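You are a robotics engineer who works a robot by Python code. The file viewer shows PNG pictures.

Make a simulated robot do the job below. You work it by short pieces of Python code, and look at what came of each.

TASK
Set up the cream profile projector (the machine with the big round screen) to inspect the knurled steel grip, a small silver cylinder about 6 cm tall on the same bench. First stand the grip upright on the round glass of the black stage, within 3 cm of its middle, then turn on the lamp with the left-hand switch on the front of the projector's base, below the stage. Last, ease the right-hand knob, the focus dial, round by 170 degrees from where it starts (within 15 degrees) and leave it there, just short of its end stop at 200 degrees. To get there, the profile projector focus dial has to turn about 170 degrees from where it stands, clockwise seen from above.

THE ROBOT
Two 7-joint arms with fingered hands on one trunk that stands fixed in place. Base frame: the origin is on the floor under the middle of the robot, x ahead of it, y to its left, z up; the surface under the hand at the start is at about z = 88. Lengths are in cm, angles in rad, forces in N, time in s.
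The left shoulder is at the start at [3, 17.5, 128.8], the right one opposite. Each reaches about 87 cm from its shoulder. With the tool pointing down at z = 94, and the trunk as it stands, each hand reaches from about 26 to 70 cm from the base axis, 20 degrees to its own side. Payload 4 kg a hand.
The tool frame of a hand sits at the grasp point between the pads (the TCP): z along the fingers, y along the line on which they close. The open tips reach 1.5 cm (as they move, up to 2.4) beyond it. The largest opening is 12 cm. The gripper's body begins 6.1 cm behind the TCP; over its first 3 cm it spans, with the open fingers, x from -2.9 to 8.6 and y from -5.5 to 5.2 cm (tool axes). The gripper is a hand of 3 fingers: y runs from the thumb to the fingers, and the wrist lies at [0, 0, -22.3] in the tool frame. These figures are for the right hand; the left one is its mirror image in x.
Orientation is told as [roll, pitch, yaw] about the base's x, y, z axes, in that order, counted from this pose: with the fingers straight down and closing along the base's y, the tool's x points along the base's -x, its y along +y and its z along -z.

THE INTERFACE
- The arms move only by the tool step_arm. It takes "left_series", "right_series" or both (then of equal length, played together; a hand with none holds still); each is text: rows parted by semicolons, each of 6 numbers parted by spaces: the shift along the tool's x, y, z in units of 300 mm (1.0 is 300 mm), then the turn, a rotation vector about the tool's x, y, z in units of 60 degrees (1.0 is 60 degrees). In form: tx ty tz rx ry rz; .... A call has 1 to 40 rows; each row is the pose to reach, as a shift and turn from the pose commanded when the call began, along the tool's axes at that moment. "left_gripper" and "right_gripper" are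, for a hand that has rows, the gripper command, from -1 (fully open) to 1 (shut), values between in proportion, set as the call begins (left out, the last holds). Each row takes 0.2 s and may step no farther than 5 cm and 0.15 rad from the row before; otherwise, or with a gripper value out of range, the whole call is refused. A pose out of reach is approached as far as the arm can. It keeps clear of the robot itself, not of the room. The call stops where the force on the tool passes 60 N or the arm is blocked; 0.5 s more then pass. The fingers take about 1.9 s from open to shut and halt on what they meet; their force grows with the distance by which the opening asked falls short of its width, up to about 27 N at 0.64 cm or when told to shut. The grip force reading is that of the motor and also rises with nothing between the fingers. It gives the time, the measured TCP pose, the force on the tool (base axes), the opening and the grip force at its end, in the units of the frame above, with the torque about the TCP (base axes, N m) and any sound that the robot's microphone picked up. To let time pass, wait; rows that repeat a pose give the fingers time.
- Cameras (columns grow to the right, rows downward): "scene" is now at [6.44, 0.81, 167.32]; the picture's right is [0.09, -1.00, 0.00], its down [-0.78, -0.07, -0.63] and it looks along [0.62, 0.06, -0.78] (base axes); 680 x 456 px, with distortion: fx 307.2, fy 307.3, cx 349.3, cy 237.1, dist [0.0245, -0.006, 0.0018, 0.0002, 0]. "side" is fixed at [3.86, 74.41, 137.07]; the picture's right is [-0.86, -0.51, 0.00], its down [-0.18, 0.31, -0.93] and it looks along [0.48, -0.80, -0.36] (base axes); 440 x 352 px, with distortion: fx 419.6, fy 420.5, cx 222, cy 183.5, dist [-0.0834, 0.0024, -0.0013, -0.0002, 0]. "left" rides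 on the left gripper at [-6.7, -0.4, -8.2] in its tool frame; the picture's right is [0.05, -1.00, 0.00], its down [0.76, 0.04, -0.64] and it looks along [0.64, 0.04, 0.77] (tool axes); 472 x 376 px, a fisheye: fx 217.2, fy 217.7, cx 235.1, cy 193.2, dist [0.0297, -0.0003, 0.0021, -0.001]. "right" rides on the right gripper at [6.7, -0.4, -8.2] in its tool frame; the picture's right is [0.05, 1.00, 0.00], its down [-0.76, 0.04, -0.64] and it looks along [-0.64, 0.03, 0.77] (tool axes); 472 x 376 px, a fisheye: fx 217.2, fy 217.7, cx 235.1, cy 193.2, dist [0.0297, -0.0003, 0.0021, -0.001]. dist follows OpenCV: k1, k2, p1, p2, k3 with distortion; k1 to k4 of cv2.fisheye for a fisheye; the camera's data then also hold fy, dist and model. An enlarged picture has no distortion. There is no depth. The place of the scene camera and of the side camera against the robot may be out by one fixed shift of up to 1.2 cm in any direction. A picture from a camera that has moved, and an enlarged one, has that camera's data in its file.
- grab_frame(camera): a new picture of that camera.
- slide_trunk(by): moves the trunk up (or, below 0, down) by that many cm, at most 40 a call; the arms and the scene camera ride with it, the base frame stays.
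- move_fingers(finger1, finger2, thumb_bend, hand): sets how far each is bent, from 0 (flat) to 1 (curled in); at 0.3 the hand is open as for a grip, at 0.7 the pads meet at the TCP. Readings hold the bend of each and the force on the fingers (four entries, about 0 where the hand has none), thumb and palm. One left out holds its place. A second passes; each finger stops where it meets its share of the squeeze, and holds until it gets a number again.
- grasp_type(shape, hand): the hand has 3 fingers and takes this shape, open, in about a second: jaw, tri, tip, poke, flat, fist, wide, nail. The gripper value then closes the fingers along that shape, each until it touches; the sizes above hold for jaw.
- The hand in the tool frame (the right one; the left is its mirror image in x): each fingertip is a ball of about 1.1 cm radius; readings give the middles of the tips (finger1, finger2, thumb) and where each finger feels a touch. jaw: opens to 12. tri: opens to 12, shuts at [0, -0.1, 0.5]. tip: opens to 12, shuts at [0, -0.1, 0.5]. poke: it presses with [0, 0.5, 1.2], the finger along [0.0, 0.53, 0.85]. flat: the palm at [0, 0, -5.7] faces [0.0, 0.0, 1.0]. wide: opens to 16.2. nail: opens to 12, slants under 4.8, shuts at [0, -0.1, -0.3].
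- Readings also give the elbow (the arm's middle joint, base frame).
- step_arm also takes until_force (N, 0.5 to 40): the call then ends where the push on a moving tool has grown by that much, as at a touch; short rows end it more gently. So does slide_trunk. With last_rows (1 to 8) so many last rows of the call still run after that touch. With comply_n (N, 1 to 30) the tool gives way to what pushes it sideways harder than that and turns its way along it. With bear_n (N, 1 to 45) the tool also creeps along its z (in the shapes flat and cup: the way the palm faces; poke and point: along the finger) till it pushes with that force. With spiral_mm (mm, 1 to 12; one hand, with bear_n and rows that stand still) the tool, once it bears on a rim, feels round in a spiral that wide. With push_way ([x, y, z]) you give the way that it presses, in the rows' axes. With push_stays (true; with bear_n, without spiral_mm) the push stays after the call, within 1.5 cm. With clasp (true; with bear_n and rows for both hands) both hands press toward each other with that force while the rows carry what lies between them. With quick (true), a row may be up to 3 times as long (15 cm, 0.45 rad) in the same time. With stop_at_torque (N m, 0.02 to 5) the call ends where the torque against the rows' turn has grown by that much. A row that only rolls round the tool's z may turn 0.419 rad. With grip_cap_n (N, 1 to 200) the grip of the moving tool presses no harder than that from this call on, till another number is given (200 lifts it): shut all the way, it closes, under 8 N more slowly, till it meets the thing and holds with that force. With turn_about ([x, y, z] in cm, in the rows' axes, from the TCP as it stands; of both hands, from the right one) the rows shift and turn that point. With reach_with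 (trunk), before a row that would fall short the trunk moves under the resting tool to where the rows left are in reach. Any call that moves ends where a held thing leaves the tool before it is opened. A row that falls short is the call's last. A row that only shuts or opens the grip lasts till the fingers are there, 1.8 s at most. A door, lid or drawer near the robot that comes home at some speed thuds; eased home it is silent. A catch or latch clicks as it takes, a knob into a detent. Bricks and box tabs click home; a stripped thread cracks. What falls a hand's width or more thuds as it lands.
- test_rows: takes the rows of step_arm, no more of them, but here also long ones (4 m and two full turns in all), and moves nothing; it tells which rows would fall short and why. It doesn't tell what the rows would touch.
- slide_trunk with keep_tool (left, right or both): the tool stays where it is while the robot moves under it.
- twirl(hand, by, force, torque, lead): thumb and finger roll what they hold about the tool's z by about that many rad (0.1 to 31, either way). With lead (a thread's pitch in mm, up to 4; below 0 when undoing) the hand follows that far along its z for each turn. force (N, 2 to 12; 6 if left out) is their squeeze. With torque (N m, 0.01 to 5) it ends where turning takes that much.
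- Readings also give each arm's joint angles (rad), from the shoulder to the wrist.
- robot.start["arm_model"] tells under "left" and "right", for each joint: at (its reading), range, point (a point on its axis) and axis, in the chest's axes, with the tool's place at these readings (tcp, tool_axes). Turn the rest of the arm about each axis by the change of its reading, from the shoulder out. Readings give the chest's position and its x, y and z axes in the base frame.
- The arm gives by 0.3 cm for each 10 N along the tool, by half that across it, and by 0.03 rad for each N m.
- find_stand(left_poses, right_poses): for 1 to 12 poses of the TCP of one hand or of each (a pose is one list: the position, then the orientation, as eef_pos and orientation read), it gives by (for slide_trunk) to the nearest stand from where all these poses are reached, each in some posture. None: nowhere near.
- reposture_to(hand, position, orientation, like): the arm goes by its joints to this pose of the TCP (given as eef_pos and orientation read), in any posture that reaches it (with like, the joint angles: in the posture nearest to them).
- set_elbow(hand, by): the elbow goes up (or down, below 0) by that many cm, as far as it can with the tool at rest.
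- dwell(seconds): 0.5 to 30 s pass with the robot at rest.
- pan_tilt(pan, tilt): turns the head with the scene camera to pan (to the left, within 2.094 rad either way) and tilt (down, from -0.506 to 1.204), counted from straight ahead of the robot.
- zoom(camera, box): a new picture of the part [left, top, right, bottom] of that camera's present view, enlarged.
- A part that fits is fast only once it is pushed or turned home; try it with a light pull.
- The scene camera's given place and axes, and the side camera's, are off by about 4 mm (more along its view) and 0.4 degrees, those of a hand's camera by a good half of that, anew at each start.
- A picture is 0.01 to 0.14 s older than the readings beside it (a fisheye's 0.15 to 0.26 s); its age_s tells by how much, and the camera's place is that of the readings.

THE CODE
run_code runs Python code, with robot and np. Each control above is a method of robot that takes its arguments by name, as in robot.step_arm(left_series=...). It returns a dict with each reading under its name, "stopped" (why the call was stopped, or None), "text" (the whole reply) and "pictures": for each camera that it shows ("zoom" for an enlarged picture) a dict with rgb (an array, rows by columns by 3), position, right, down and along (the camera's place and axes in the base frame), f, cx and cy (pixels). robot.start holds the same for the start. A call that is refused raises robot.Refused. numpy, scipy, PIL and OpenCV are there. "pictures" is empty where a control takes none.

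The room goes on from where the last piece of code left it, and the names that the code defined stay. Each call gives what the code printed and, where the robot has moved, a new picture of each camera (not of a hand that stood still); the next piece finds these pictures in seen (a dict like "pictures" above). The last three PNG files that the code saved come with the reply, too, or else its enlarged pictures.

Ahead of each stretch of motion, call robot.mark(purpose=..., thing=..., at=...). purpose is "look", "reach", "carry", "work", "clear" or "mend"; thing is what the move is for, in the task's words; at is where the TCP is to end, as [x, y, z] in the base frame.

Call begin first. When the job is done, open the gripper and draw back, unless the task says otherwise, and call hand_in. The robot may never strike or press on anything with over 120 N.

Request:
begin()

```text
The code runs in /workdir/runs/start0.
time_s: 0.0
left_eef_pos: [50.73, 39.56, 118.64]
left_orientation: [-0.001, -0.001, 0.0]
left_contact_force: [0.0, -0.1, -0.1]
left_moment: [0.03, 0.01, 0.02]
left_grip_width: 11.99
left_finger_force: 0.0
left_shape: jaw
left_bend: [0.3, 0.3, 0.3]
left_finger forces: [0.0, 0.0, 0.2, 0.0, 0.0, 0.1]
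left_fingertips: [[-1.54, 7.13, 0.47], [1.51, 7.08, 0.52], [0.02, -7.31, 0.25]]
left_joint angles: [0.134, 0.569, -0.309, 1.382, -0.18, 1.086, 1.258]
left_elbow: [23.69, 30.14, 152.1]
right_eef_pos: [51.37, -5.41, 123.41]
right_orientation: [0.0, 0.0, 0.002]
right_contact_force: [-0.5, -0.2, -0.4]
right_moment: [-0.02, 0.01, -0.02]
right_grip_width: 12.02
right_finger_force: 0.0
right_shape: jaw
right_bend: [0.3, 0.3, 0.3]
right_finger forces: [0.0, 0.1, 0.0, 0.0, 0.0, 0.0]
right_fingertips: [[1.51, 6.99, 0.47], [-1.53, 6.92, 0.58], [-0.02, -7.25, 0.25]]
right_joint angles: [-0.201, 0.66, 0.216, 1.456, -0.489, 1.218, -0.976]
right_elbow: [25.71, -20.71, 153.27]
trunk travel left (down, up): [-35.0, 19.0]
chest position: [0.1, 0.01, 128.84]
chest axes: [[1.0, -0.0002, -0.0004], [0.0002, 1.0, -0.0001], [0.0004, 0.0001, 1.0]]
head pan, tilt: [0.094, 0.895]
at 0 s; pictures: scene, right, left, side
```

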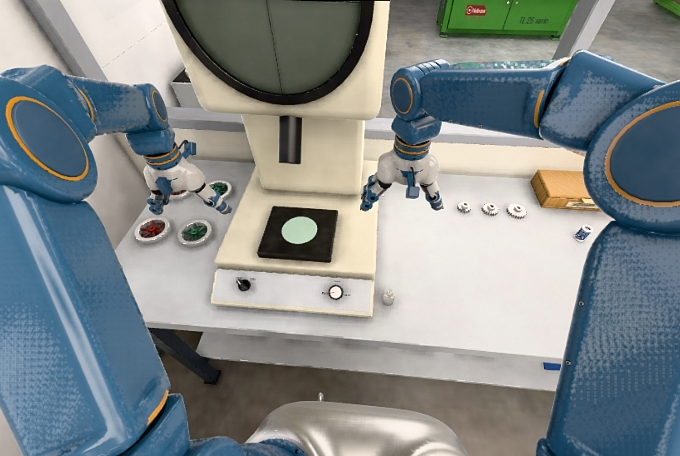

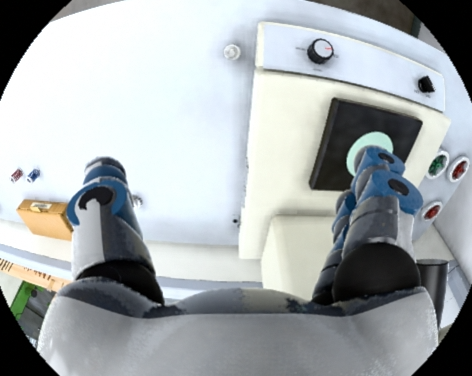

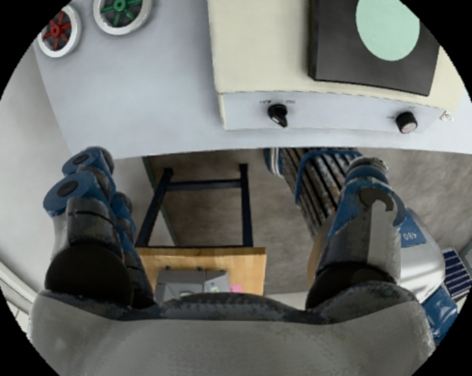

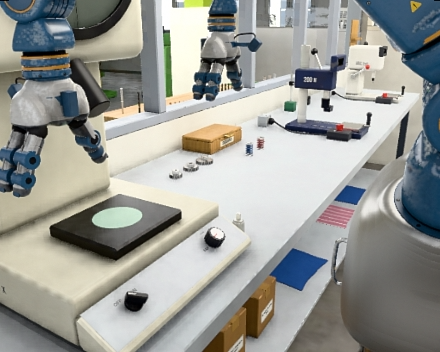

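```python
import numpy as np, cv2
from PIL import Image
st=robot.start
print(st.keys())
for k,p in st['pictures'].items():
    print(k,{a:(b if a!='rgb' else b.shape) for a,b in p.items()})
print(st['arm_model'])
Z={}
Z['s1']=robot.zoom(camera='scene',box=[200,180,420,330])
Z['s2']=robot.zoom(camera='scene',box=[310,260,410,330])
Z['d1']=robot.zoom(camera='side',box=[170,190,280,270])
```

```text
dict_keys(['stopped', 'text', 'time_s', 'left_eef_pos', 'left_orientation', 'left_contact_force', 'left_moment', 'left_grip_width', 'left_finger_force', 'left_shape', 'left_bend', 'left_finger forces', 'left_fingertips', 'left_joint angles', 'left_elbow', 'right_eef_pos', 'right_orientation', 'right_contact_force', 'right_moment', 'right_grip_width', 'right_finger_force', 'right_shape', 'right_bend', 'right_finger forces', 'right_fingertips', 'right_joint angles', 'right_elbow', 'trunk travel left (down, up)', 'chest position', 'chest axes', 'head pan, tilt', 'pictures', 'arm_model'])
scene {'position': array([  6.44,   0.81, 167.32]), 'right': array([ 0.0946, -0.9955,  0.    ]), 'down': array([-0.7769, -0.0738, -0.6253]), 'along': array([ 0.6225,  0.0591, -0.7804]), 'f': 307.2, 'cx': 349.3, 'cy': 237.1, 'fy': 307.3, 'dist': array([ 0.0245, -0.006 ,  0.0018,  0.0002,  0.    ]), 'model': 'radial', 'age_s': 0.066, 'rgb': (456, 680, 3)}
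right {'position': array([ 44.72,  -5.8 , 131.65]), 'right': array([-0.0551,  0.9985,  0.0013]), 'down': array([0.764 , 0.0413, 0.6439]), 'along': array([ 0.6429,  0.0364, -0.7651]), 'f': 217.2, 'cx': 235.1, 'cy': 193.2, 'fy': 217.7, 'dist': array([ 0.0297, -0.0003,  0.0021, -0.001 ]), 'model': 'fisheye', 'age_s': 0.224, 'rgb': (376, 472, 3)}
left {'position': array([ 57.41,  39.19, 126.85]), 'right': array([-0.0547, -0.9985,  0.0017]), 'down': array([-0.7635,  0.0429,  0.6444]), 'along': array([-0.6435,  0.034 , -0.7647]), 'f': 217.2, 'cx': 235.1, 'cy': 193.2, 'fy': 217.7, 'dist': array([ 0.0297, -0.0003,  0.0021, -0.001 ]), 'model': 'fisheye', 'age_s': 0.253, 'rgb': (376, 472, 3)}
side {'position': array([  3.86,  74.41, 137.07]), 'right': array([-0.8602, -0.51  ,  0.    ]), 'down': array([-0.1823,  0.3075, -0.9339]), 'along': array([ 0.4763, -0.8033, -0.3575]), 'f': 419.6, 'cx': 222.0, 'cy': 183.5, 'fy': 420.5, 'dist': array([-0.0834,  0.0024, -0.0013, -0.0002,  0.    ]), 'model': 'radial', 'age_s': 0.07, 'rgb': (352, 440, 3)}
{'left': {'at': [0.13509, 0.56828, -0.3084, 1.38178, -0.18012, 1.08525, 1.25838], 'range': [[-2.25147, 2.25147], [-1.46608, 2.05949], [-2.56563, 2.56563], [0.03491, 2.56563], [-2.86234, 2.86234], [-2.00713, 2.00713], [-3.00197, 3.00197]], 'point': [[2.95, 12.01, -15.01], [2.94, 17.49, 0.02], [8.27, 21.06, 7.68], [23.4, 30.12, 23.31], [33.05, 33.92, 21.86], [50.64, 39.59, 12.12], [50.64, 39.59, 5.12]], 'axis': [[-0.0004, 0.3429, 0.9394], [-0.1344, 0.9308, -0.3398], [-0.533, -0.357, -0.7671], [-0.3817, 0.9106, -0.1585], [-0.8419, -0.2717, 0.4664], [-0.3072, 0.9517, 0.0], [-0.0003, -0.0001, 1.0]], 'slides': [False, False, False, False, False, False, False], 'tcp': [50.64, 39.59, -10.14], 'tool_axes': [[-1.0, 0.0002, -0.0003], [0.0002, 1.0, 0.0001],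 [0.0003, 0.0001, -1.0]]}, 'right': {'at': [-0.20036, 0.66043, 0.2166, 1.4556, -0.48852, 1.21841, -0.97581], 'range': [[-2.25147, 2.25147], [-1.46608, 2.05949], [-2.56563, 2.56563], [0.03491, 2.56563], [-2.86234, 2.86234], [-2.00713, 2.00713], [-3.00197, 3.00197]], 'point': [[2.95, -12.02, -15.01], [2.94, -17.51, 0.02], [8.94, -19.07, 7.85], [25.51, -20.73, 24.53], [35.01, -16.35, 24.13], [51.25, -5.36, 16.93], [51.25, -5.36, 9.93]], 'axis': [[0.0004, 0.343, -0.9394], [-0.1992, 0.9206, 0.336], [0.6009, -0.1561, 0.784], [-0.3609, 0.8221, 0.4403], [0.7776, 0.5259, -0.3447], [-0.5603, 0.8283, -0.0003], [0.0005, 0.0001, -1.0]], 'slides': [False, False, False, False, False, False, False], 'tcp': [51.26, -5.36, -5.33], 'tool_axes': [[-1.0, 0.0002, -0.0005], [0.0002, 1.0, 0.0001], [0.0005, 0.0001, -1.0]]}}
at 0 s; pictures: 002_zoom.png, 003_zoom.png, 004_zoom.png
```

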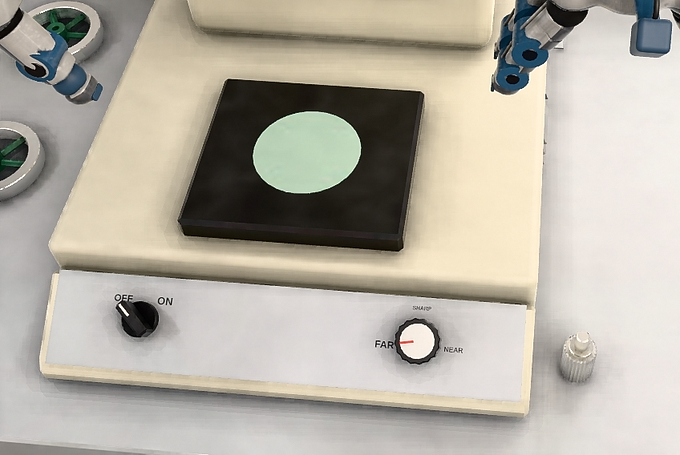

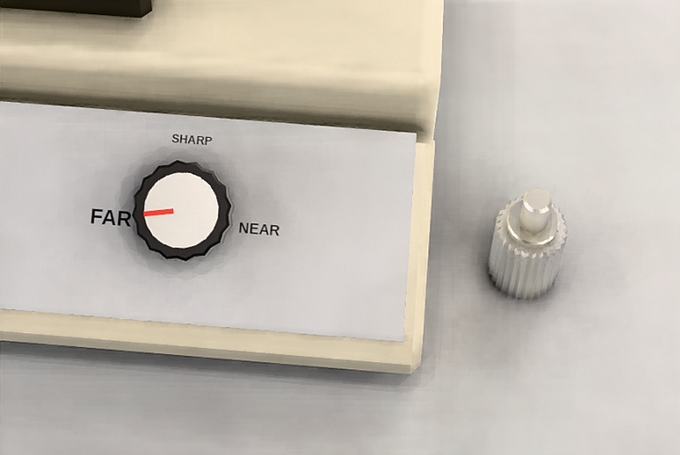

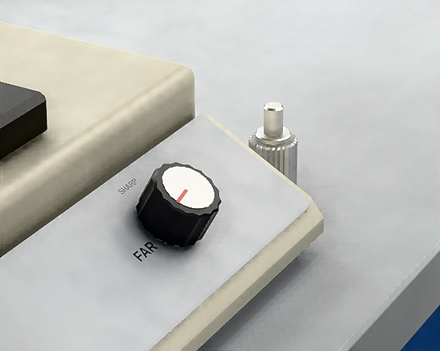

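```python
for k in Z: 
    p=Z[k]['pictures']['zoom']; print(k,{a:(b if a!='rgb' else b.shape) for a,b in p.items()})
Z['s3']=robot.zoom(camera='scene',box=[200,255,290,315])
Z['d2']=robot.zoom(camera='side',box=[80,260,190,348])
Z['d3']=robot.zoom(camera='side',box=[30,170,230,330])
```

```text
s1 {'position': array([  6.44,   0.81, 167.32]), 'right': array([ 0.0946, -0.9955,  0.    ]), 'down': array([-0.7769, -0.0738, -0.6253]), 'along': array([ 0.6225,  0.0591, -0.7804]), 'f': 935.6, 'cx': 458.7, 'cy': 173.8, 'age_s': 0.066, 'rgb': (455, 680, 3)}
s2 {'position': array([  6.44,   0.81, 167.32]), 'right': array([ 0.0946, -0.9955,  0.    ]), 'down': array([-0.7769, -0.0738, -0.6253]), 'along': array([ 0.6225,  0.0591, -0.7804]), 'f': 2007.9, 'cx': 270.4, 'cy': -149.4, 'age_s': 0.066, 'rgb': (455, 680, 3)}
d1 {'position': array([  3.86,  74.41, 137.07]), 'right': array([-0.8602, -0.51  ,  0.    ]), 'down': array([-0.1823,  0.3075, -0.9339]), 'along': array([ 0.4763, -0.8033, -0.3575]), 'f': 1668.6, 'cx': 207.9, 'cy': -10.4, 'age_s': 0.07, 'rgb': (351, 440, 3)}
at 0 s; pictures: 005_zoom.png, 006_zoom.png, 007_zoom.png
```

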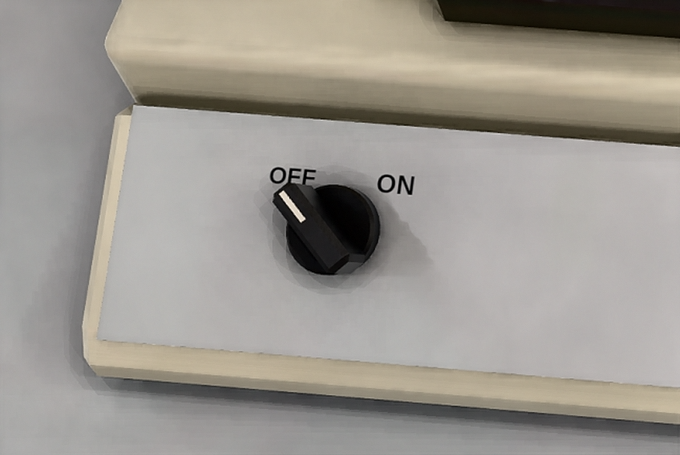

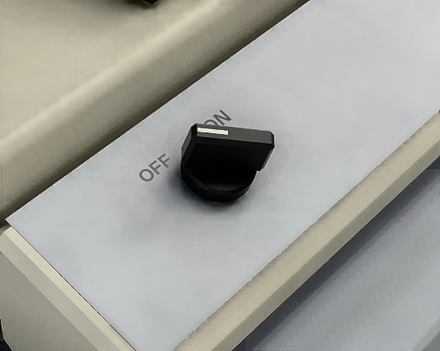

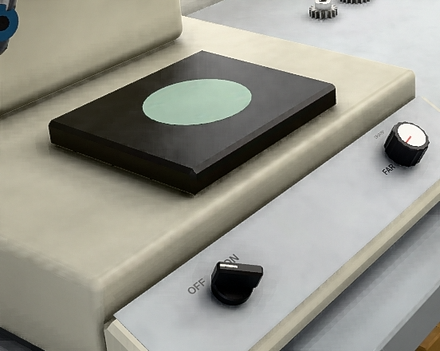

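```python
Z['r1']=robot.zoom(camera='right',box=[200,10,350,110])
Z['l1']=robot.zoom(camera='left',box=[230,70,330,150])
Z['l2']=robot.zoom(camera='left',box=[370,80,470,160])
```

```text
at 0 s; pictures: 008_zoom.png, 009_zoom.png, 010_zoom.png
```

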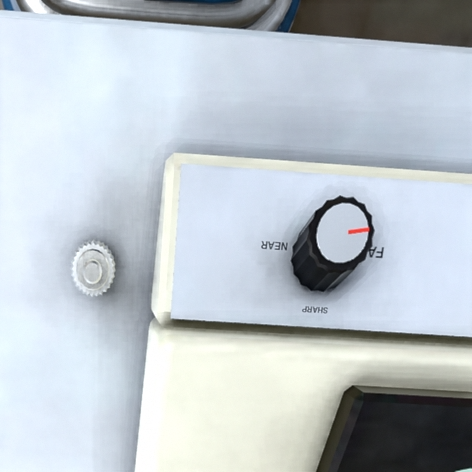

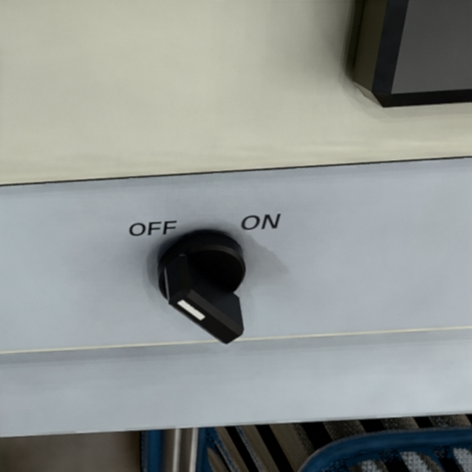

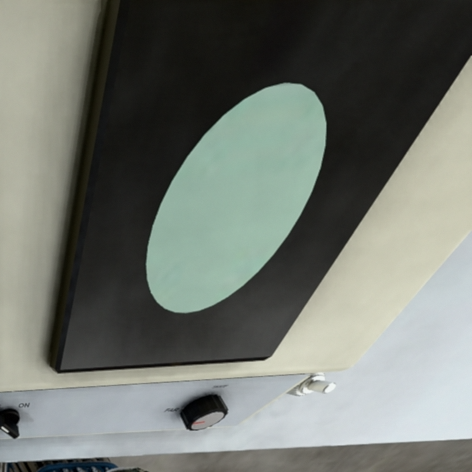

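```python
def P(k): return Z[k]['pictures']['zoom']
def ray(p,u,v):
    if 'dist' in p and p.get('model'):
        K=np.array([[p['f'],0,p['cx']],[0,p['fy'],p['cy']],[0,0,1.]])
        pt=np.array([[[u,v]]],float)
        if p['model']=='fisheye': x,y=cv2.fisheye.undistortPoints(pt,K,np.array(p['dist'],float))[0,0]
        else: x,y=cv2.undistortPoints(pt,K,np.array(p['dist'],float))[0,0]
    else: x,y=(u-p['cx'])/p['f'],(v-p['cy'])/p['f']
    d=p['along']+x*p['right']+y*p['down']
    return np.array(p['position'],float),d/np.linalg.norm(d)
def proj(p,X):
    X=np.array(X,float)-p['position']
    x,y,z=X@p['right'],X@p['down'],X@p['along']
    if 'dist' in p and p.get('model'):
        K=np.array([[p['f'],0,p['cx']],[0,p['fy'],p['cy']],[0,0,1.]])
        if p['model']=='fisheye':
            return cv2.fisheye.projectPoints(np.array([[[x,y,z]]]),np.zeros(3),np.zeros(3),K,np.array(p['dist'],float))[0][0,0]
        return cv2.projectPoints(np.array([[[x,y,z]]]),np.zeros(3),np.zeros(3),K,np.array(p['dist'],float))[0][0,0]
    return np.array([p['cx']+p['f']*x/z,p['cy']+p['f']*y/z])
def tri(obs,name=''):
    A=np.zeros((3,3));b=np.zeros(3);R=[]
    for k,u,v in obs:
        o,d=ray(P(k) if isinstance(k,str) else k,u,v);M=np.eye(3)-np.outer(d,d);A+=M;b+=M@o;R.append((o,M))
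    X=np.linalg.solve(A,b)
    print(name,X.round(2),[round(float(np.linalg.norm(M@(X-o))),2) for o,M in R])
    return X
def onz(k,u,v,z):
    o,d=ray(P(k) if isinstance(k,str) else k,u,v); return o+d*(z-o[2])/d[2]
for k in ['r1','l1','l2']:
    p=P(k); print(k,{a:(b if a!='rgb' else b.shape) for a,b in p.items()})
gt=tri([('s2',537,199),('d1',273,105),('r1',92,270),('l2',331,387)],'grip top')
dt=tri([('s2',182,210),('d1',189,187),('r1',344,232)],'dial top')
dr=tri([('s2',145,214),('d1',177,203),('r1',369,229)],'dial red outer')
sc=tri([('s1',307,152),('d3',197,101),('l2',240,185)],'glass')
tri([('s3',282,193),('d2',198,129),('l1',180,302)],'mark outer')
tri([('s3',303,220),('d2',228,132),('l1',202,318)],'mark inner')
tri([('s2',416,132),('d1',197,115),('r1',171,319)],'panel up right')
tri([('s2',403,341),('d1',311,204),('r1',181,166)],'panel low right')
tri([('s3',134,105),('d2',5,218)],'panel up left')
tri([('s3',98,340),('d3',157,372)],'panel low left?')
tri([('s2',192,139),('d1',128,186),('r1',315,310)],'SHARP')
tri([('s2',259,229),('r1',274,245)],'NEAR')
tri([('s2',111,217),('d1',146,252)],'FAR')
tri([('s3',292,176),('d2',155,168),('l1',153,228)],'OFF')
tri([('s3',396,184),('d2',218,122),('l1',261,222)],'ON')
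```

```text
r1 {'position': array([ 44.72,  -5.8 , 131.65]), 'right': array([-0.0551,  0.9985,  0.0013]), 'down': array([0.764 , 0.0413, 0.6439]), 'along': array([ 0.6429,  0.0364, -0.7651]), 'f': 481.3, 'cx': 100.8, 'cy': 628.1, 'age_s': 0.224, 'rgb': (472, 472, 3)}
l1 {'position': array([ 57.41,  39.19, 126.85]), 'right': array([-0.0547, -0.9985,  0.0017]), 'down': array([-0.7635,  0.0429,  0.6444]), 'along': array([-0.6435,  0.034 , -0.7647]), 'f': 865.5, 'cx': 22.3, 'cy': 614.0, 'age_s': 0.253, 'rgb': (472, 472, 3)}
l2 {'position': array([ 57.41,  39.19, 126.85]), 'right': array([-0.0547, -0.9985,  0.0017]), 'down': array([-0.7635,  0.0429,  0.6444]), 'along': array([-0.6435,  0.034 , -0.7647]), 'f': 239.6, 'cx': -42.1, 'cy': 513.7, 'age_s': 0.253, 'rgb': (472, 472, 3)}
grip top [47.36 -6.28 94.44] [0.1, 0.22, 0.4, 0.48]
dial top [44.42  8.   96.32] [0.14, 0.09, 0.08]
dial red outer [44.23  9.46 96.1 ] [0.14, 0.08, 0.1]
glass [ 61.88  19.84 100.25] [0.74, 0.77, 0.99]
mark outer [45.62 34.06 96.6 ] [0.18, 0.34, 0.33]
mark inner [44.83 33.17 96.19] [0.17, 0.35, 0.33]
panel up right [49.28 -1.06 95.61] [0.15, 0.08, 0.15]
panel low right [41.88 -1.14 91.76] [0.11, 0.07, 0.06]
panel up left [48.98 41.07 95.8 ] [0.03, 0.03]
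panel low left? [42.85 41.46 92.71] [1.56, 1.56]
SHARP [48.24  8.03 95.35] [0.13, 0.08, 0.06]
NEAR [45.18  4.91 94.1 ] [0.05, 0.05]
FAR [45.27 11.04 93.68] [0.12, 0.12]
OFF [47.51 34.89 94.49] [0.21, 0.33, 0.33]
ON [47.5  31.05 94.47] [0.19, 0.36, 0.33]
at 0 s; pictures: none, as the robot has not moved
```

```python
Z['s4']=robot.zoom(camera='scene',box=[160,0,460,200])
Z['d4']=robot.zoom(camera='side',box=[0,0,240,200])
Z['r2']=robot.zoom(camera='right',box=[230,80,472,376])
```

```text
at 0 s; pictures: 011_zoom.png, 012_zoom.png, 013_zoom.png
```

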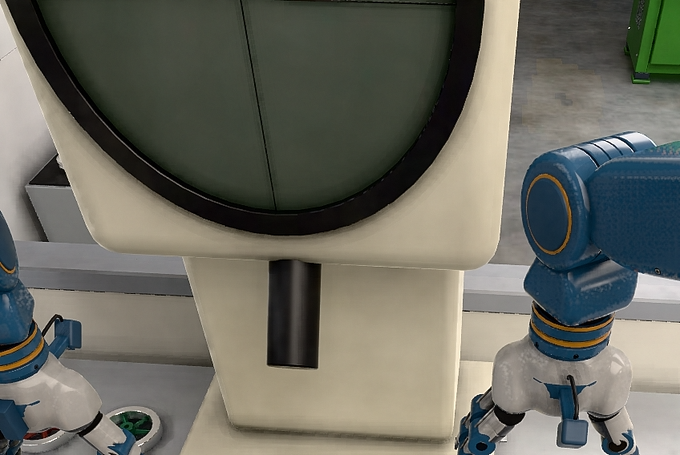

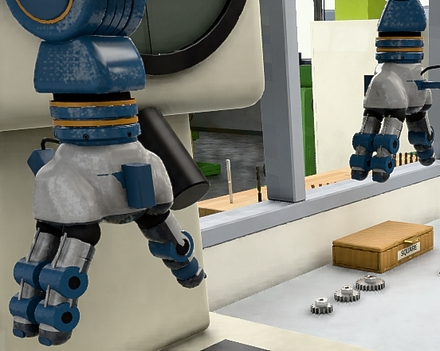

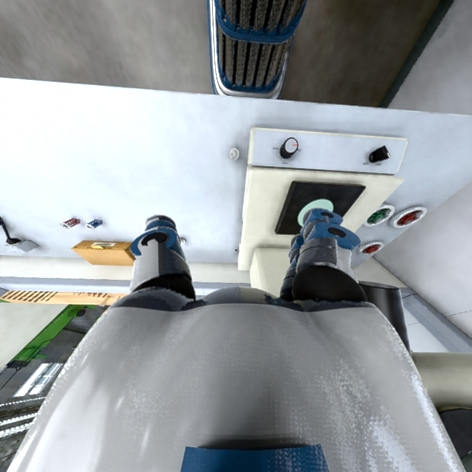

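```python
tri([('s4',293,368),('d4',208,186)],'lens front lip')
tri([('s4',493,262),('d4',262,98)],'housing low right')
tri([('s4',280,236),('d4',175,82)],'bezel bottom?')
# glass
from scipy.optimize import least_squares
def green(p):
    im=p['rgb'].astype(int)
    m=((im[...,1]-im[...,0]>15)&(im[...,1]>140)&(im[...,1]-im[...,2]>5)).astype(np.uint8)
    cs,_=cv2.findContours(m,cv2.RETR_EXTERNAL,cv2.CHAIN_APPROX_NONE)
    return max(cs,key=cv2.contourArea)[:,0,:]
def circ(pts):
    A=np.c_[2*pts[:,:2],np.ones(len(pts))];b=(pts[:,:2]**2).sum(1)
    s=np.linalg.lstsq(A,b,rcond=None)[0];r=np.sqrt(s[2]+s[0]**2+s[1]**2)
    return s[:2].round(2),round(r,2),round(np.std(np.linalg.norm(pts[:,:2]-s[:2],axis=1)),3)
for z in [99,99.5,100,100.5,101]:
    print(z,[circ(np.array([onz(k,u,v,z) for u,v in green(P(k))[::4]])) for k in ['s1','d3','l2']])
tri([('s1',181,220),('d3',195,172),('l2',62,369)],'stage FL')
tri([('s1',403,237),('d3',335,88),('l2',270,357)],'stage FR')
tri([('s1',424,92),('d3',203,51)],'stage BR')
tri([('s1',226,80),('d3',50,122)],'stage BL')
# grip
for z in [88,88.4]:
    print(onz('s2',522,299,z))
print(tri([('s2',532,223),('d1',273,135)],'collar top'))
Z['s5']=robot.zoom(camera='scene',box=[370,280,406,312])
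Z['d5']=robot.zoom(camera='side',box=[220,205,260,245])
Z['r3']=robot.zoom(camera='right',box=[212,32,252,72])
```

```text
lens front lip [ 60.76  19.26 123.64] [0.29, 0.29]
housing low right [ 68.72   0.47 131.4 ] [0.21, 0.21]
bezel bottom? [ 64.39  19.3  134.66] [0.83, 0.83]
99 [(array([62.39, 20.71]), np.float64(5.03), np.float64(0.041)), (array([63.59, 17.12]), np.float64(5.09), np.float64(0.074)), (array([61.59, 18.86]), np.float64(5.28), np.float64(0.019))]
99.5 [(array([61.98, 20.56]), np.float64(4.99), np.float64(0.04)), (array([62.81, 17.87]), np.float64(5.02), np.float64(0.073)), (array([61.52, 19.22]), np.float64(5.18), np.float64(0.019))]
100 [(array([61.57, 20.41]), np.float64(4.96), np.float64(0.04)), (array([62.02, 18.62]), np.float64(4.95), np.float64(0.072)), (array([61.44, 19.59]), np.float64(5.09), np.float64(0.019))]
100.5 [(array([61.16, 20.27]), np.float64(4.92), np.float64(0.04)), (array([61.24, 19.38]), np.float64(4.89), np.float64(0.071)), (array([61.37, 19.95]), np.float64(5.0), np.float64(0.018))]
101 [(array([60.75, 20.12]), np.float64(4.88), np.float64(0.04)), (array([60.45, 20.13]), np.float64(4.82), np.float64(0.07)), (array([61.29, 20.32]), np.float64(4.9), np.float64(0.018))]
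stage FL [ 52.33  29.44 100.39] [0.31, 0.38, 0.34]
stage FR [ 52.4    9.92 100.14] [0.17, 0.27, 0.15]
stage BR [ 69.35  10.17 100.68] [0.13, 0.13]
stage BL [ 68.97  29.82 100.86] [0.11, 0.11]
[46.17223366 -6.2700344  88.        ]
[45.9718694  -6.23433074 88.4       ]
collar top [47.19 -6.23 92.67] [0.11, 0.11]
[47.18740348 -6.22820928 92.66883471]
at 0 s; pictures: 014_zoom.png, 015_zoom.png, 016_zoom.png
```

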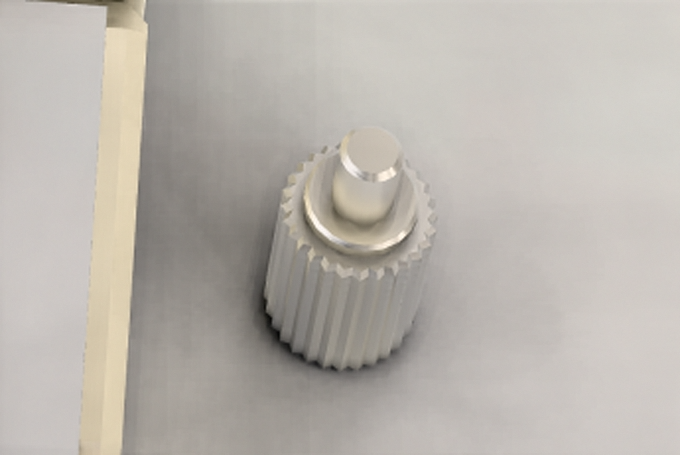

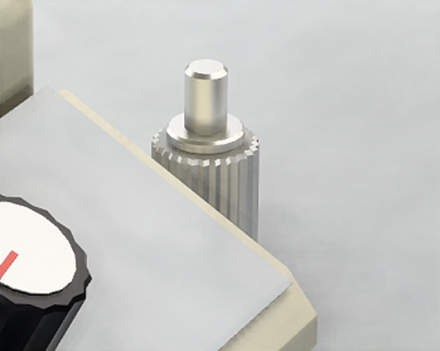

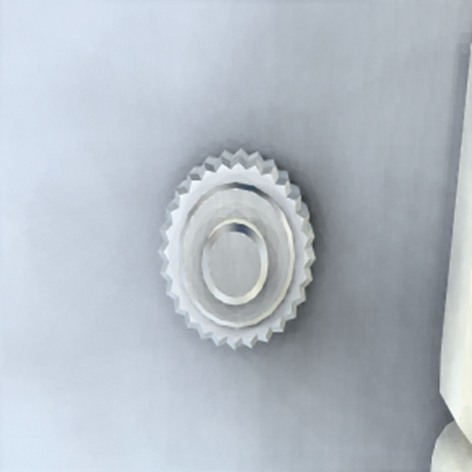

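```python
from scipy.spatial.transform import Rotation as Rot
OBS={
'gtop':[('s5',372,149),('d5',205,68),('r3',235,265)],
'dtop':[('s2',182,210),('d1',189,187),('r1',344,232)],
'dred':[('s2',145,214),('d1',177,203),('r1',369,229)],
'dredin':[('s2',173,211),('d1',186,190),('r1',349,232)],
'mo':[('s3',282,193),('d2',198,129),('l1',180,302)],
'mi':[('s3',303,220),('d2',228,132),('l1',202,318)],
'pur':[('s2',416,132),('d1',197,115),('r1',171,319)],
'plr':[('s2',403,341),('d1',311,204),('r1',181,166)],
'pul':[('s3',134,105),('d2',5,218)],
'SHARP':[('s2',192,139),('d1',128,186),('r1',315,310)],
'NEAR':[('s2',259,229),('r1',274,245)],
'FAR':[('s2',111,217),('d1',146,252)],
'OFF':[('s3',292,176),('d2',155,168),('l1',153,228)],
'ON':[('s3',396,184),('d2',218,122),('l1',261,222)],
}
GC={k:green(P(k))[::12] for k in ['s1','d3','l2']}
cams={'s':(0.7,0.3),'d':(0.7,0.3),'r':(0.15,0.15),'l':(0.15,0.15)}
def adj(p,c):
    R=Rot.from_rotvec(np.radians(c[3:])).as_matrix();q=dict(p)
    q['position']=p['position']+c[:3]
    for a in['right','down','along']: q[a]=R@p[a]
    return q
names=list(OBS)
import io,contextlib
with contextlib.redirect_stdout(io.StringIO()): X0=[tri(OBS[n]) for n in names]
def res(v):
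    C={k:v[6*i:6*i+6] for i,k in enumerate(cams)};X=v[24:-4].reshape(-1,3);g=v[-4:];r=[]
    for k,(a,b) in cams.items(): r+=list(C[k][:3]/a)+list(C[k][3:]/b)
    for n,x in zip(names,X):
        for k,u,w in OBS[n]:
            o,d=ray(adj(P(k),C[k[0]]),u,w); e=(x-o)-d*((x-o)@d); r+=list(e/0.06)
    for k,pts in GC.items():
        q=adj(P(k),C[k[0]])
        for u,w in pts: r.append((np.linalg.norm(onz(q,u,w,g[2])[:2]-g[:2])-g[3])/0.2)
    return np.array(r)
sol=least_squares(res,np.r_[np.zeros(24),np.ravel(X0),61.1,20.1,100.8,5])
CC={k:sol.x[6*i:6*i+6] for i,k in enumerate(cams)}
print({k:v.round(2) for k,v in CC.items()}); PT=dict(zip(names,sol.x[24:-4].reshape(-1,3)))
for n in PT: print(n,PT[n].round(2))
print('glass',sol.x[-4:].round(2),sol.cost)
def A(k): return adj(P(k),CC[k[0]])
pl=np.array([PT[n] for n in['pur','plr','pul','SHARP','NEAR','FAR','OFF','ON']]);pc=pl.mean(0)
N=np.linalg.svd(pl-pc)[2][2];N*=np.sign(N[2]);print('normal',N.round(3),np.degrees(np.arccos(N[2])),((pl-pc)@N).round(2))
for n in['dtop','mo','mi']: print(n,(PT[n]-pc)@N)
for z in[92,92.2,92.4]: print('knurl',z,onz(A('s5'),281,214,z).round(2),onz(A('s5'),438,214,z).round(2),onz(A('s5'),350,279,z).round(2),onz(A('d5'),205,166,z).round(2),onz(A('r3'),165,256,z).round(2),onz(A('r3'),310,256,z).round(2))
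for z in[87.8,88,88.2,88.4]: print('foot',z,onz(A('s5'),340,371,z).round(2))
for z in[88,92,95]: print('side',z,onz(A('r1'),152,305,z).round(2),onz(A('r1'),165,160,z).round(2),onz(A('s2'),434,145,z).round(2),onz(A('s2'),420,365,z).round(2))
```

```text
{'s': array([-0.1 ,  0.17, -0.08,  0.04, -0.07, -0.23]), 'd': array([-0.07,  0.7 , -0.13, -0.09, -0.19, -0.06]), 'r': array([ 0.25, -0.04,  0.01, -0.03, -0.15, -0.05]), 'l': array([-0.24, -0.  ,  0.  ,  0.04,  0.15, -0.05])}
gtop [47.43 -6.21 94.4 ]
dtop [44.71  8.07 96.04]
dred [44.52  9.54 95.81]
dredin [44.68  8.4  95.99]
mo [45.61 34.25 96.64]
mi [44.82 33.35 96.24]
pur [49.58 -1.06 95.34]
plr [42.14 -1.12 91.45]
pul [49.38 41.34 95.46]
SHARP [48.55  8.09 95.07]
NEAR [45.54  5.03 93.43]
FAR [45.5  11.16 93.44]
OFF [47.5  35.07 94.53]
ON [47.48 31.23 94.52]
glass [ 60.99  20.2  100.79   4.91] 12.302085872166456
normal [-0.465 -0.004  0.886] 27.682964881376126 [-0.1  -0.08 -0.07  0.1   0.06  0.06  0.    0.02]
dtop 2.746446140110047
mo 2.7600948602382145
mi 2.7695010602523973
knurl 92 [47.24 -4.71 92.  ] [47.51 -7.7  92.  ] [45.99 -6.04 92.  ] [46.8  -5.16 92.  ] [47.54 -7.57 92.  ] [47.39 -4.82 92.  ]
knurl 92.2 [47.13 -4.7  92.2 ] [47.4  -7.67 92.2 ] [45.88 -6.02 92.2 ] [46.61 -4.8  92.2 ] [47.53 -7.56 92.2 ] [47.38 -4.83 92.2 ]
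knurl 92.4 [47.02 -4.68 92.4 ] [47.29 -7.65 92.4 ] [45.78 -6.   92.4 ] [46.41 -4.44 92.4 ] [47.52 -7.55 92.4 ] [47.37 -4.83 92.4 ]
foot 87.8 [46.18 -6.25 87.8 ]
foot 88 [46.08 -6.24 88.  ]
foot 88.2 [45.98 -6.22 88.2 ]
foot 88.4 [45.88 -6.2  88.4 ]
side 88 [49.62 -1.67 88.  ] [41.71 -1.8  88.  ] [53.37 -2.14 88.  ] [42.71 -1.98 88.  ]
side 92 [49.19 -2.05 92.  ] [42.01 -2.17 92.  ] [50.99 -1.98 92.  ] [40.88 -1.83 92.  ]
side 95 [48.87 -2.34 95.  ] [42.24 -2.44 95.  ] [49.21 -1.86 95.  ] [39.5  -1.71 95.  ]
at 0 s; pictures: none, as the robot has not moved
```

```python
from scipy.spatial.transform import Slerp
from scipy.interpolate import CubicSpline, PchipInterpolator
R0=np.diag([-1.,1,-1])
def Rof(o): return Rot.from_euler('xyz',o).as_matrix()@R0
def Oof(R): return Rot.from_matrix(R@R0.T).as_euler('xyz')
def lean(a,phi): return Rof([0,-np.radians(a),np.radians(phi)])
last=st
CMD={h:(np.array(st[h+'_eef_pos'],float),Rof(st[h+'_orientation'])) for h in['left','right']}
def rows(h,poses):
    p0,Ra=CMD[h];out=[]
    for p,R in poses:
        t=Ra.T@(p-p0)/30;r=Rot.from_matrix(Ra.T@R).as_rotvec()/np.radians(60)
        out.append(' '.join('%.5f'%x for x in np.r_[t,r]))
    return '; '.join(out)
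def path(h,wps,v=3.5,w=0.12,n=None,start=None):
    W=[start or CMD[h]]+[(np.array(p,float),R) for p,R in wps]
    ps=np.array([p for p,_ in W]);rs=Rot.from_matrix([R for _,R in W])
    d=[max(np.linalg.norm(ps[i+1]-ps[i])/v,(rs[i].inv()*rs[i+1]).magnitude()/w,1e-3) for i in range(len(W)-1)]
    s=np.r_[0,np.cumsum(d)];f=PchipInterpolator(s,ps);sl=Slerp(s,rs)
    m=n or max(2,int(np.ceil(s[-1]*1.25)))
    while True:
        t=(np.arange(m)+.5)/m;sp=np.minimum(1,np.minimum(t,1-t)/0.22+0.08);u=np.minimum(np.cumsum(sp)/sp.sum()*s[-1],s[-1])
        out=[(f(x),sl(x).as_matrix()) for x in u];al=[W[0]]+out
        if n or all(np.linalg.norm(b[0]-a[0])<4.8 and Rot.from_matrix(a[1].T@b[1]).magnitude()<0.145 for a,b in zip(al,al[1:])): return out
        m+=1
def show(r,h):
    print('stopped',r['stopped'],'t',r['time_s'])
    for k in['eef_pos','orientation','contact_force','moment','grip_width','finger_force','finger forces','fingertips','joint angles','elbow']: print(' ',k,r.get(h+'_'+k))
def sync(h,r): CMD[h]=(np.array(r[h+'_eef_pos'],float),Rof(r[h+'_orientation']))
def go(h,poses,g=None,**kw):
    global last
    a={h+'_series':rows(h,poses)}
    if g is not None:a[h+'_gripper']=g
    r=robot.step_arm(**a,**kw);last=r
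    if r['stopped']: sync(h,r)
    else: CMD[h]=poses[-1]
    print(r['text']);return r
G=np.array([47.4,-6.2,90.8]);Rg=lean(25,88);pg=G-1.0*Rg[:,2]
pre=pg-7*Rg[:,2]
Rp=lean(25,30);GL=np.array([61.05,20.2,100.8]);pp=GL+[0,0,2.55]-1.0*Rp[:,2]
pa=path('right',[(pre,Rg)]);print(len(pa),pre,pg,pp)
print(robot.test_rows(right_series=rows('right',pa+[(pg,Rg),(pg+[0,0,16],lean(25,70)),(pp+[0,0,3],Rp),(pp,Rp)]))['text'])
```

```text
17 [47.28200668 -9.57888651 98.0504623 ] [47.38525084 -6.62236081 91.70630779] [ 60.68400185  19.98869087 104.25630779]
every row is in reach
right fingertips at the last pose, as now bent (base frame): [[56.2, 25.5, 103.2], [58.6, 26.9, 104.5], [64.4, 13.8, 104.0]]
at 0 s; pictures: scene, side
```

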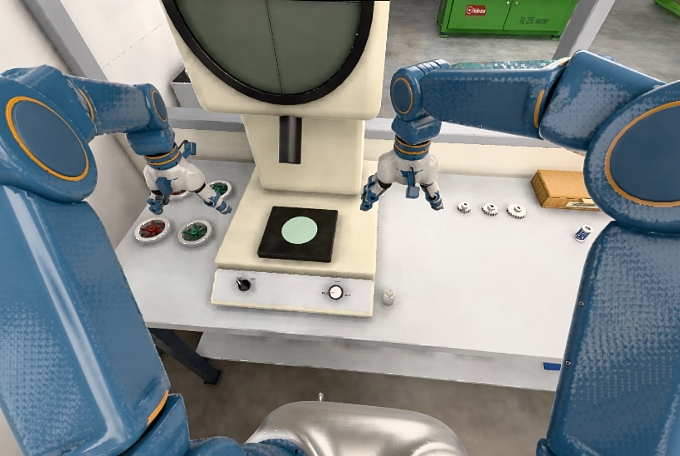

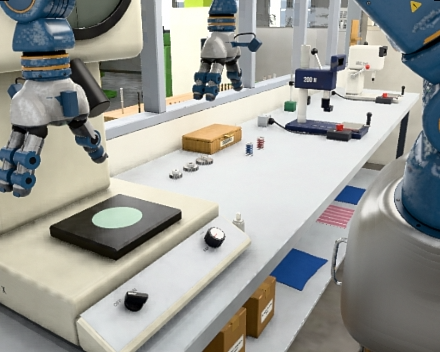

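```python
robot.mark(purpose='reach',thing='knurled steel grip',at=pg.round(1).tolist())
r=go('right',path('right',[(pg-14*Rg[:,2]+[0.5,1.5,1],lean(21,72)),(pre,Rg)]),g=-0.05)
```

```text
time_s: 4.0
left_eef_pos: [50.73, 39.56, 118.63]
left_orientation: [-0.001, 0.001, 0.0]
left_contact_force: [-0.9, -0.6, 0.2]
left_moment: [-0.01, 0.0, -0.03]
left_grip_width: 11.99
left_finger_force: 0.0
left_shape: jaw
left_bend: [0.3, 0.3, 0.3]
left_finger forces: [0.0, 0.0, 0.1, 0.1, 0.0, 0.0]
left_fingertips: [[-1.54, 7.13, 0.47], [1.51, 7.08, 0.52], [0.02, -7.31, 0.25]]
left_joint angles: [0.134, 0.569, -0.309, 1.381, -0.18, 1.086, 1.258]
left_elbow: [23.69, 30.14, 152.1]
right_eef_pos: [47.33, -9.47, 98.09]
right_orientation: [0.002, -0.435, 1.53]
right_contact_force: [0.3, 1.5, 0.1]
right_moment: [0.01, -0.01, -0.04]
right_grip_width: 6.33
right_finger_force: 0.0
right_shape: jaw
right_bend: [0.49, 0.49, 0.49]
right_finger forces: [0.0, 0.1, 0.0, 0.0, 0.1, 0.0]
right_fingertips: [[1.45, 4.16, 0.52], [-1.51, 4.19, 0.5], [0.05, -4.28, 0.29]]
right_joint angles: [0.522, 1.014, 0.541, 1.817, -0.798, 0.525, -2.592]
right_elbow: [29.86, -35.17, 138.31]
right joints allow a turn about the tool's z of: [6.283, -0.698]
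trunk travel left (down, up): [-35.0, 19.0]
chest position: [0.09, -0.0, 128.85]
chest axes: [[1.0, -0.0001, -0.0004], [0.0001, 1.0, 0.0], [0.0004, 0.0, 1.0]]
head pan, tilt: [0.094, 0.895]
at 4 s; pictures: scene, right, side
```

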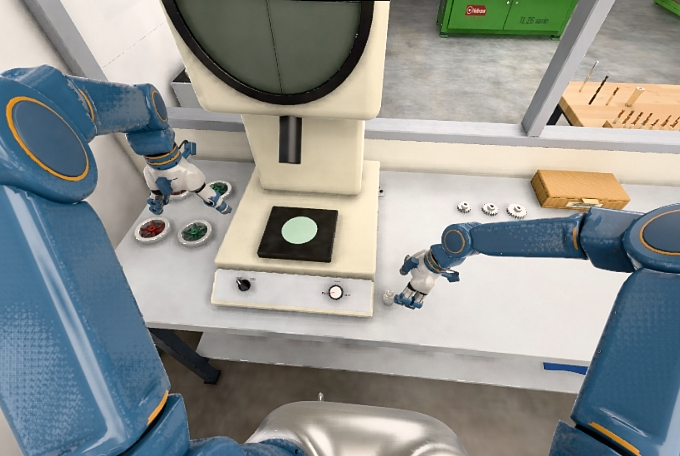

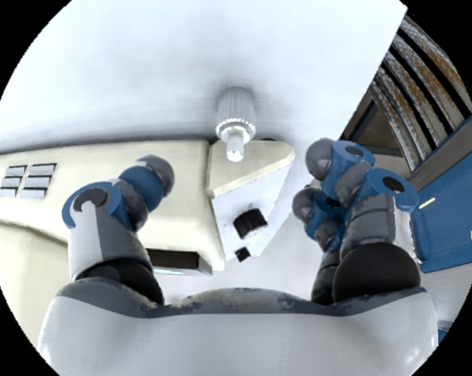

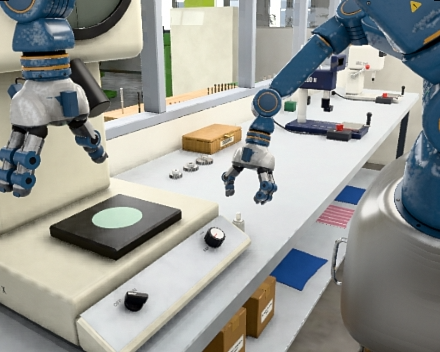

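```python
Z['r4']=robot.zoom(camera='right',box=[190,75,290,175])
p=P('r4')
for n,X in [('top',PT['gtop']),('knurltop',[47.4,-6.2,92.1]),('foot near',[47.4,-7.62,88.25]),('knurl near',[47.4,-7.62,92.1])]: print(n,proj(p,X).round(0))
print(p['position'],p['f'])
Z['s6']=robot.zoom(camera='scene',box=[350,210,500,320])
```

```text
top [213. 425.]
knurltop [218. 317.]
foot near [223. 100.]
knurl near [219. 261.]
[ 47.38 -19.07 102.7 ] 895.8
at 4 s; pictures: 021_zoom.png, 022_zoom.png
```

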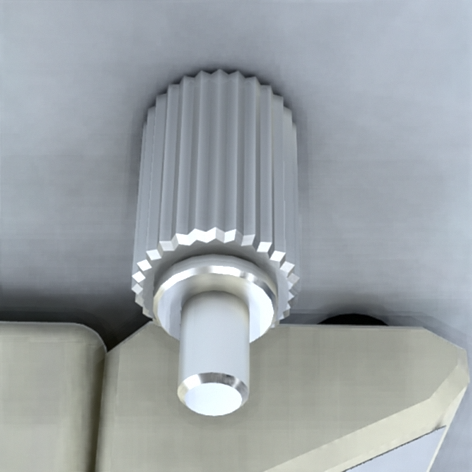

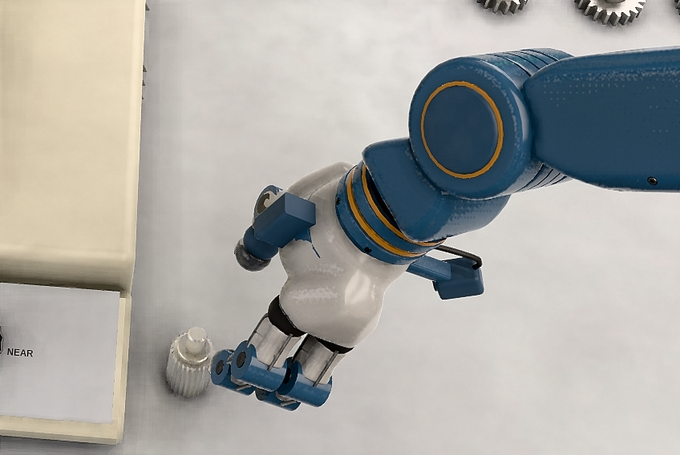

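```python
tri([('r3',235,265),('r4',213,399)],'top (hand cam only)')
tri([(A('s5'),372,149),('r4',213,399)],'top (scene+hand)')
for y in[-7.62,-7.55]:
    o,d=ray(P('r4'),220,69);print('foot',o+d*(y-o[1])/d[1]); o,d=ray(P('r4'),215,230);print('knurl',o+d*(y-o[1])/d[1])
Z['d6']=robot.zoom(camera='side',box=[210,90,310,210])
Z['d7']=robot.zoom(camera='side',box=[0,40,130,170])
Z['s7']=robot.zoom(camera='scene',box=[130,100,320,225])
```

```text
top (hand cam only) [47.29 -6.16 93.82] [0.16, 0.16]
top (scene+hand) [47.55 -6.27 93.99] [0.12, 0.12]
foot [47.46820673 -7.62       87.40381296]
knurl [47.48039892 -7.62       91.41639851]
foot [47.46874598 -7.55       87.31029916]
knurl [47.48101272 -7.55       91.34741579]
at 4 s; pictures: 023_zoom.png, 024_zoom.png, 025_zoom.png
```

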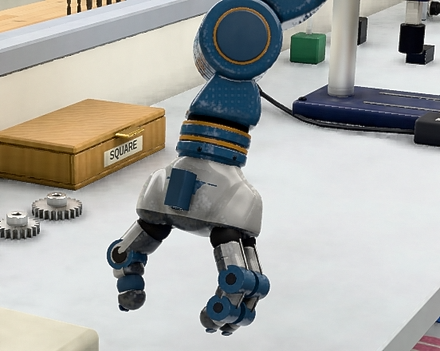

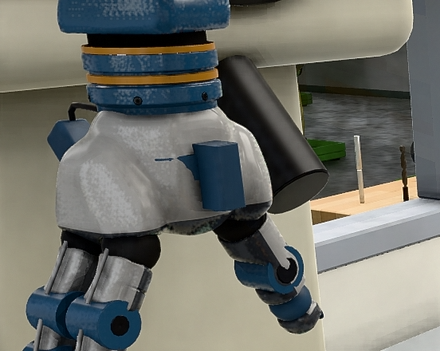

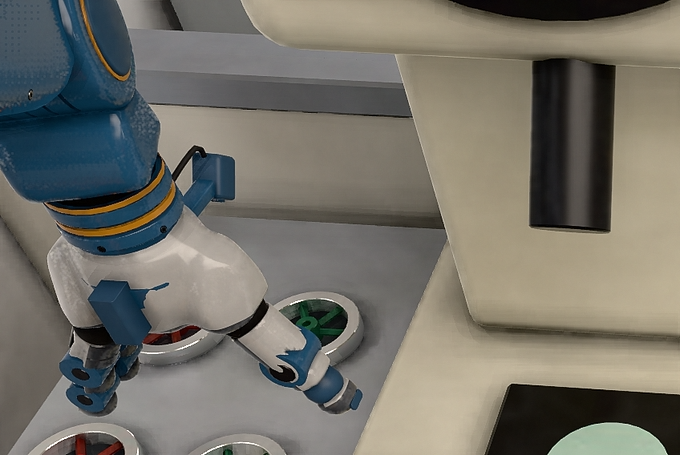

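```python
pl_,Rl=np.array(last['left_eef_pos']),Rof(last['left_orientation'])
for a,b in [((105,308),(235,147)),((88,298),(212,146)),((131,343),(242,208))]:
    X=tri([(A('s7'),*a),(A('d7'),*b)]);print(Rl.T@(X-pl_))
tri([(A('s7'),570,231),(A('d7'),328,174)],'lens lip')
o,d=ray(A('d7'),275,213);print('lens low',o+d*(20.2-o[1])/d[1])
o,d=ray(A('d7'),250,60);print('lens up front',o+d*(20.2-o[1])/d[1])
print(onz(A('s7'),530,226,123.4),onz(A('s7'),610,231,123.4))
```

```text
[ 46.04  39.46 129.16] [0.06, 0.06]
[  4.7022799   -0.10784197 -10.52759488]
 [ 46.45  40.46 129.34] [0.02, 0.02]
[  4.28995914   0.88840859 -10.70670509]
 [ 46.24  39.44 126.36] [0.09, 0.09]
[ 4.50046474 -0.12328498 -7.72531036]
lens lip [ 60.86  19.35 123.74] [0.12, 0.12]
lens low [ 65.57839973  20.2        120.54233143]
lens up front [ 66.30683326  20.2        131.19111848]
[ 61.73350586  22.19033168 123.4       ] [ 61.69303821  17.08302243 123.4       ]
at 4 s; pictures: none, as the robot has not moved
```

```python
G=np.array([47.45,-6.22,90.35]);pg=G-0.5*Rg[:,2]
robot.mark(purpose='reach',thing='knurled steel grip',at=pg.round(1).tolist())
r=go('right',path('right',[(pg,Rg)],v=1.8))
print(r['stopped'])
f=np.array(r['right_contact_force'])
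if np.linalg.norm(f)<4:
    r=go('right',[(pg,Rg)],g=1,grip_cap_n=14)
```

```text
time_s: 5.5
left_eef_pos: [50.74, 39.56, 118.63]
left_orientation: [-0.001, 0.001, 0.0]
left_contact_force: [0.2, 0.0, 0.6]
left_moment: [0.01, -0.03, 0.01]
left_grip_width: 11.99
left_finger_force: 0.0
left_shape: jaw
left_bend: [0.3, 0.3, 0.3]
left_finger forces: [0.1, 0.1, 0.1, 0.0, 0.0, 0.1]
left_fingertips: [[-1.54, 7.13, 0.47], [1.51, 7.08, 0.52], [0.02, -7.31, 0.25]]
left_joint angles: [0.134, 0.569, -0.309, 1.381, -0.18, 1.086, 1.258]
left_elbow: [23.69, 30.14, 152.1]
right_eef_pos: [47.41, -6.37, 90.81]
right_orientation: [0.002, -0.433, 1.528]
right_contact_force: [0.3, 0.4, 0.6]
right_moment: [-0.02, -0.02, 0.04]
right_grip_width: 6.33
right_finger_force: 0.1
right_shape: jaw
right_bend: [0.49, 0.49, 0.49]
right_finger forces: [0.0, 0.1, 0.1, 0.1, 0.1, 0.0]
right_fingertips: [[1.45, 4.16, 0.52], [-1.51, 4.19, 0.5], [0.05, -4.28, 0.29]]
right_joint angles: [0.431, 1.199, 0.431, 1.707, -0.874, 0.415, -2.534]
right_elbow: [32.91, -32.12, 133.12]
right joints allow a turn about the tool's z of: [6.283, -0.698]
trunk travel left (down, up): [-35.0, 19.0]
chest position: [0.09, 0.01, 128.84]
chest axes: [[1.0, -0.0001, -0.0004], [0.0001, 1.0, -0.0001], [0.0004, 0.0001, 1.0]]
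head pan, tilt: [0.094, 0.895]
None
time_s: 7.8
left_eef_pos: [50.74, 39.56, 118.62]
left_orientation: [-0.001, 0.001, 0.0]
left_contact_force: [-0.3, -0.2, 0.4]
left_mean force: [0.06, 0.16, 0.18]
left_moment: [-0.03, -0.02, 0.02]
left_grip_width: 11.99
left_finger_force: 0.1
left_shape: jaw
left_bend: [0.3, 0.3, 0.3]
left_finger forces: [0.0, 0.0, 0.1, 0.0, 0.1, 0.1]
left_fingertips: [[-1.54, 7.13, 0.47], [1.51, 7.08, 0.52], [0.02, -7.31, 0.25]]
left_joint angles: [0.134, 0.569, -0.309, 1.381, -0.18, 1.086, 1.258]
left_elbow: [23.69, 30.14, 152.1]
right_eef_pos: [47.29, -6.34, 90.8]
right_orientation: [0.002, -0.433, 1.528]
right_contact_force: [0.2, 0.6, -0.1]
right_mean force: [-0.12, 0.09, 0.04]
right_moment: [0.0, 0.04, -0.02]
right_grip_width: 2.2
right_finger_force: 9.6
right_shape: jaw
right_bend: [0.63, 0.64, 0.62]
right_finger forces: [1.8, 1.0, 0.0, 0.0, 2.3, 0.1]
right_fingertips: [[1.64, 2.13, 0.42], [-1.65, 1.9, 0.51], [0.01, -2.57, 0.26]]
right_touch: [[1.1, 1.28, 0.71], [-0.9, 1.26, 0.25], [-0.07, -1.39, 0.42]]
right_joint angles: [0.431, 1.197, 0.429, 1.71, -0.876, 0.414, -2.532]
right_elbow: [32.91, -32.12, 133.12]
right joints allow a turn about the tool's z of: [6.283, -0.698]
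trunk travel left (down, up): [-35.0, 19.0]
chest position: [0.1, 0.01, 128.84]
chest axes: [[1.0, -0.0001, -0.0005], [0.0001, 1.0, -0.0001], [0.0005, 0.0001, 1.0]]
head pan, tilt: [0.094, 0.895]
at 8 s; pictures: scene, right, side
```

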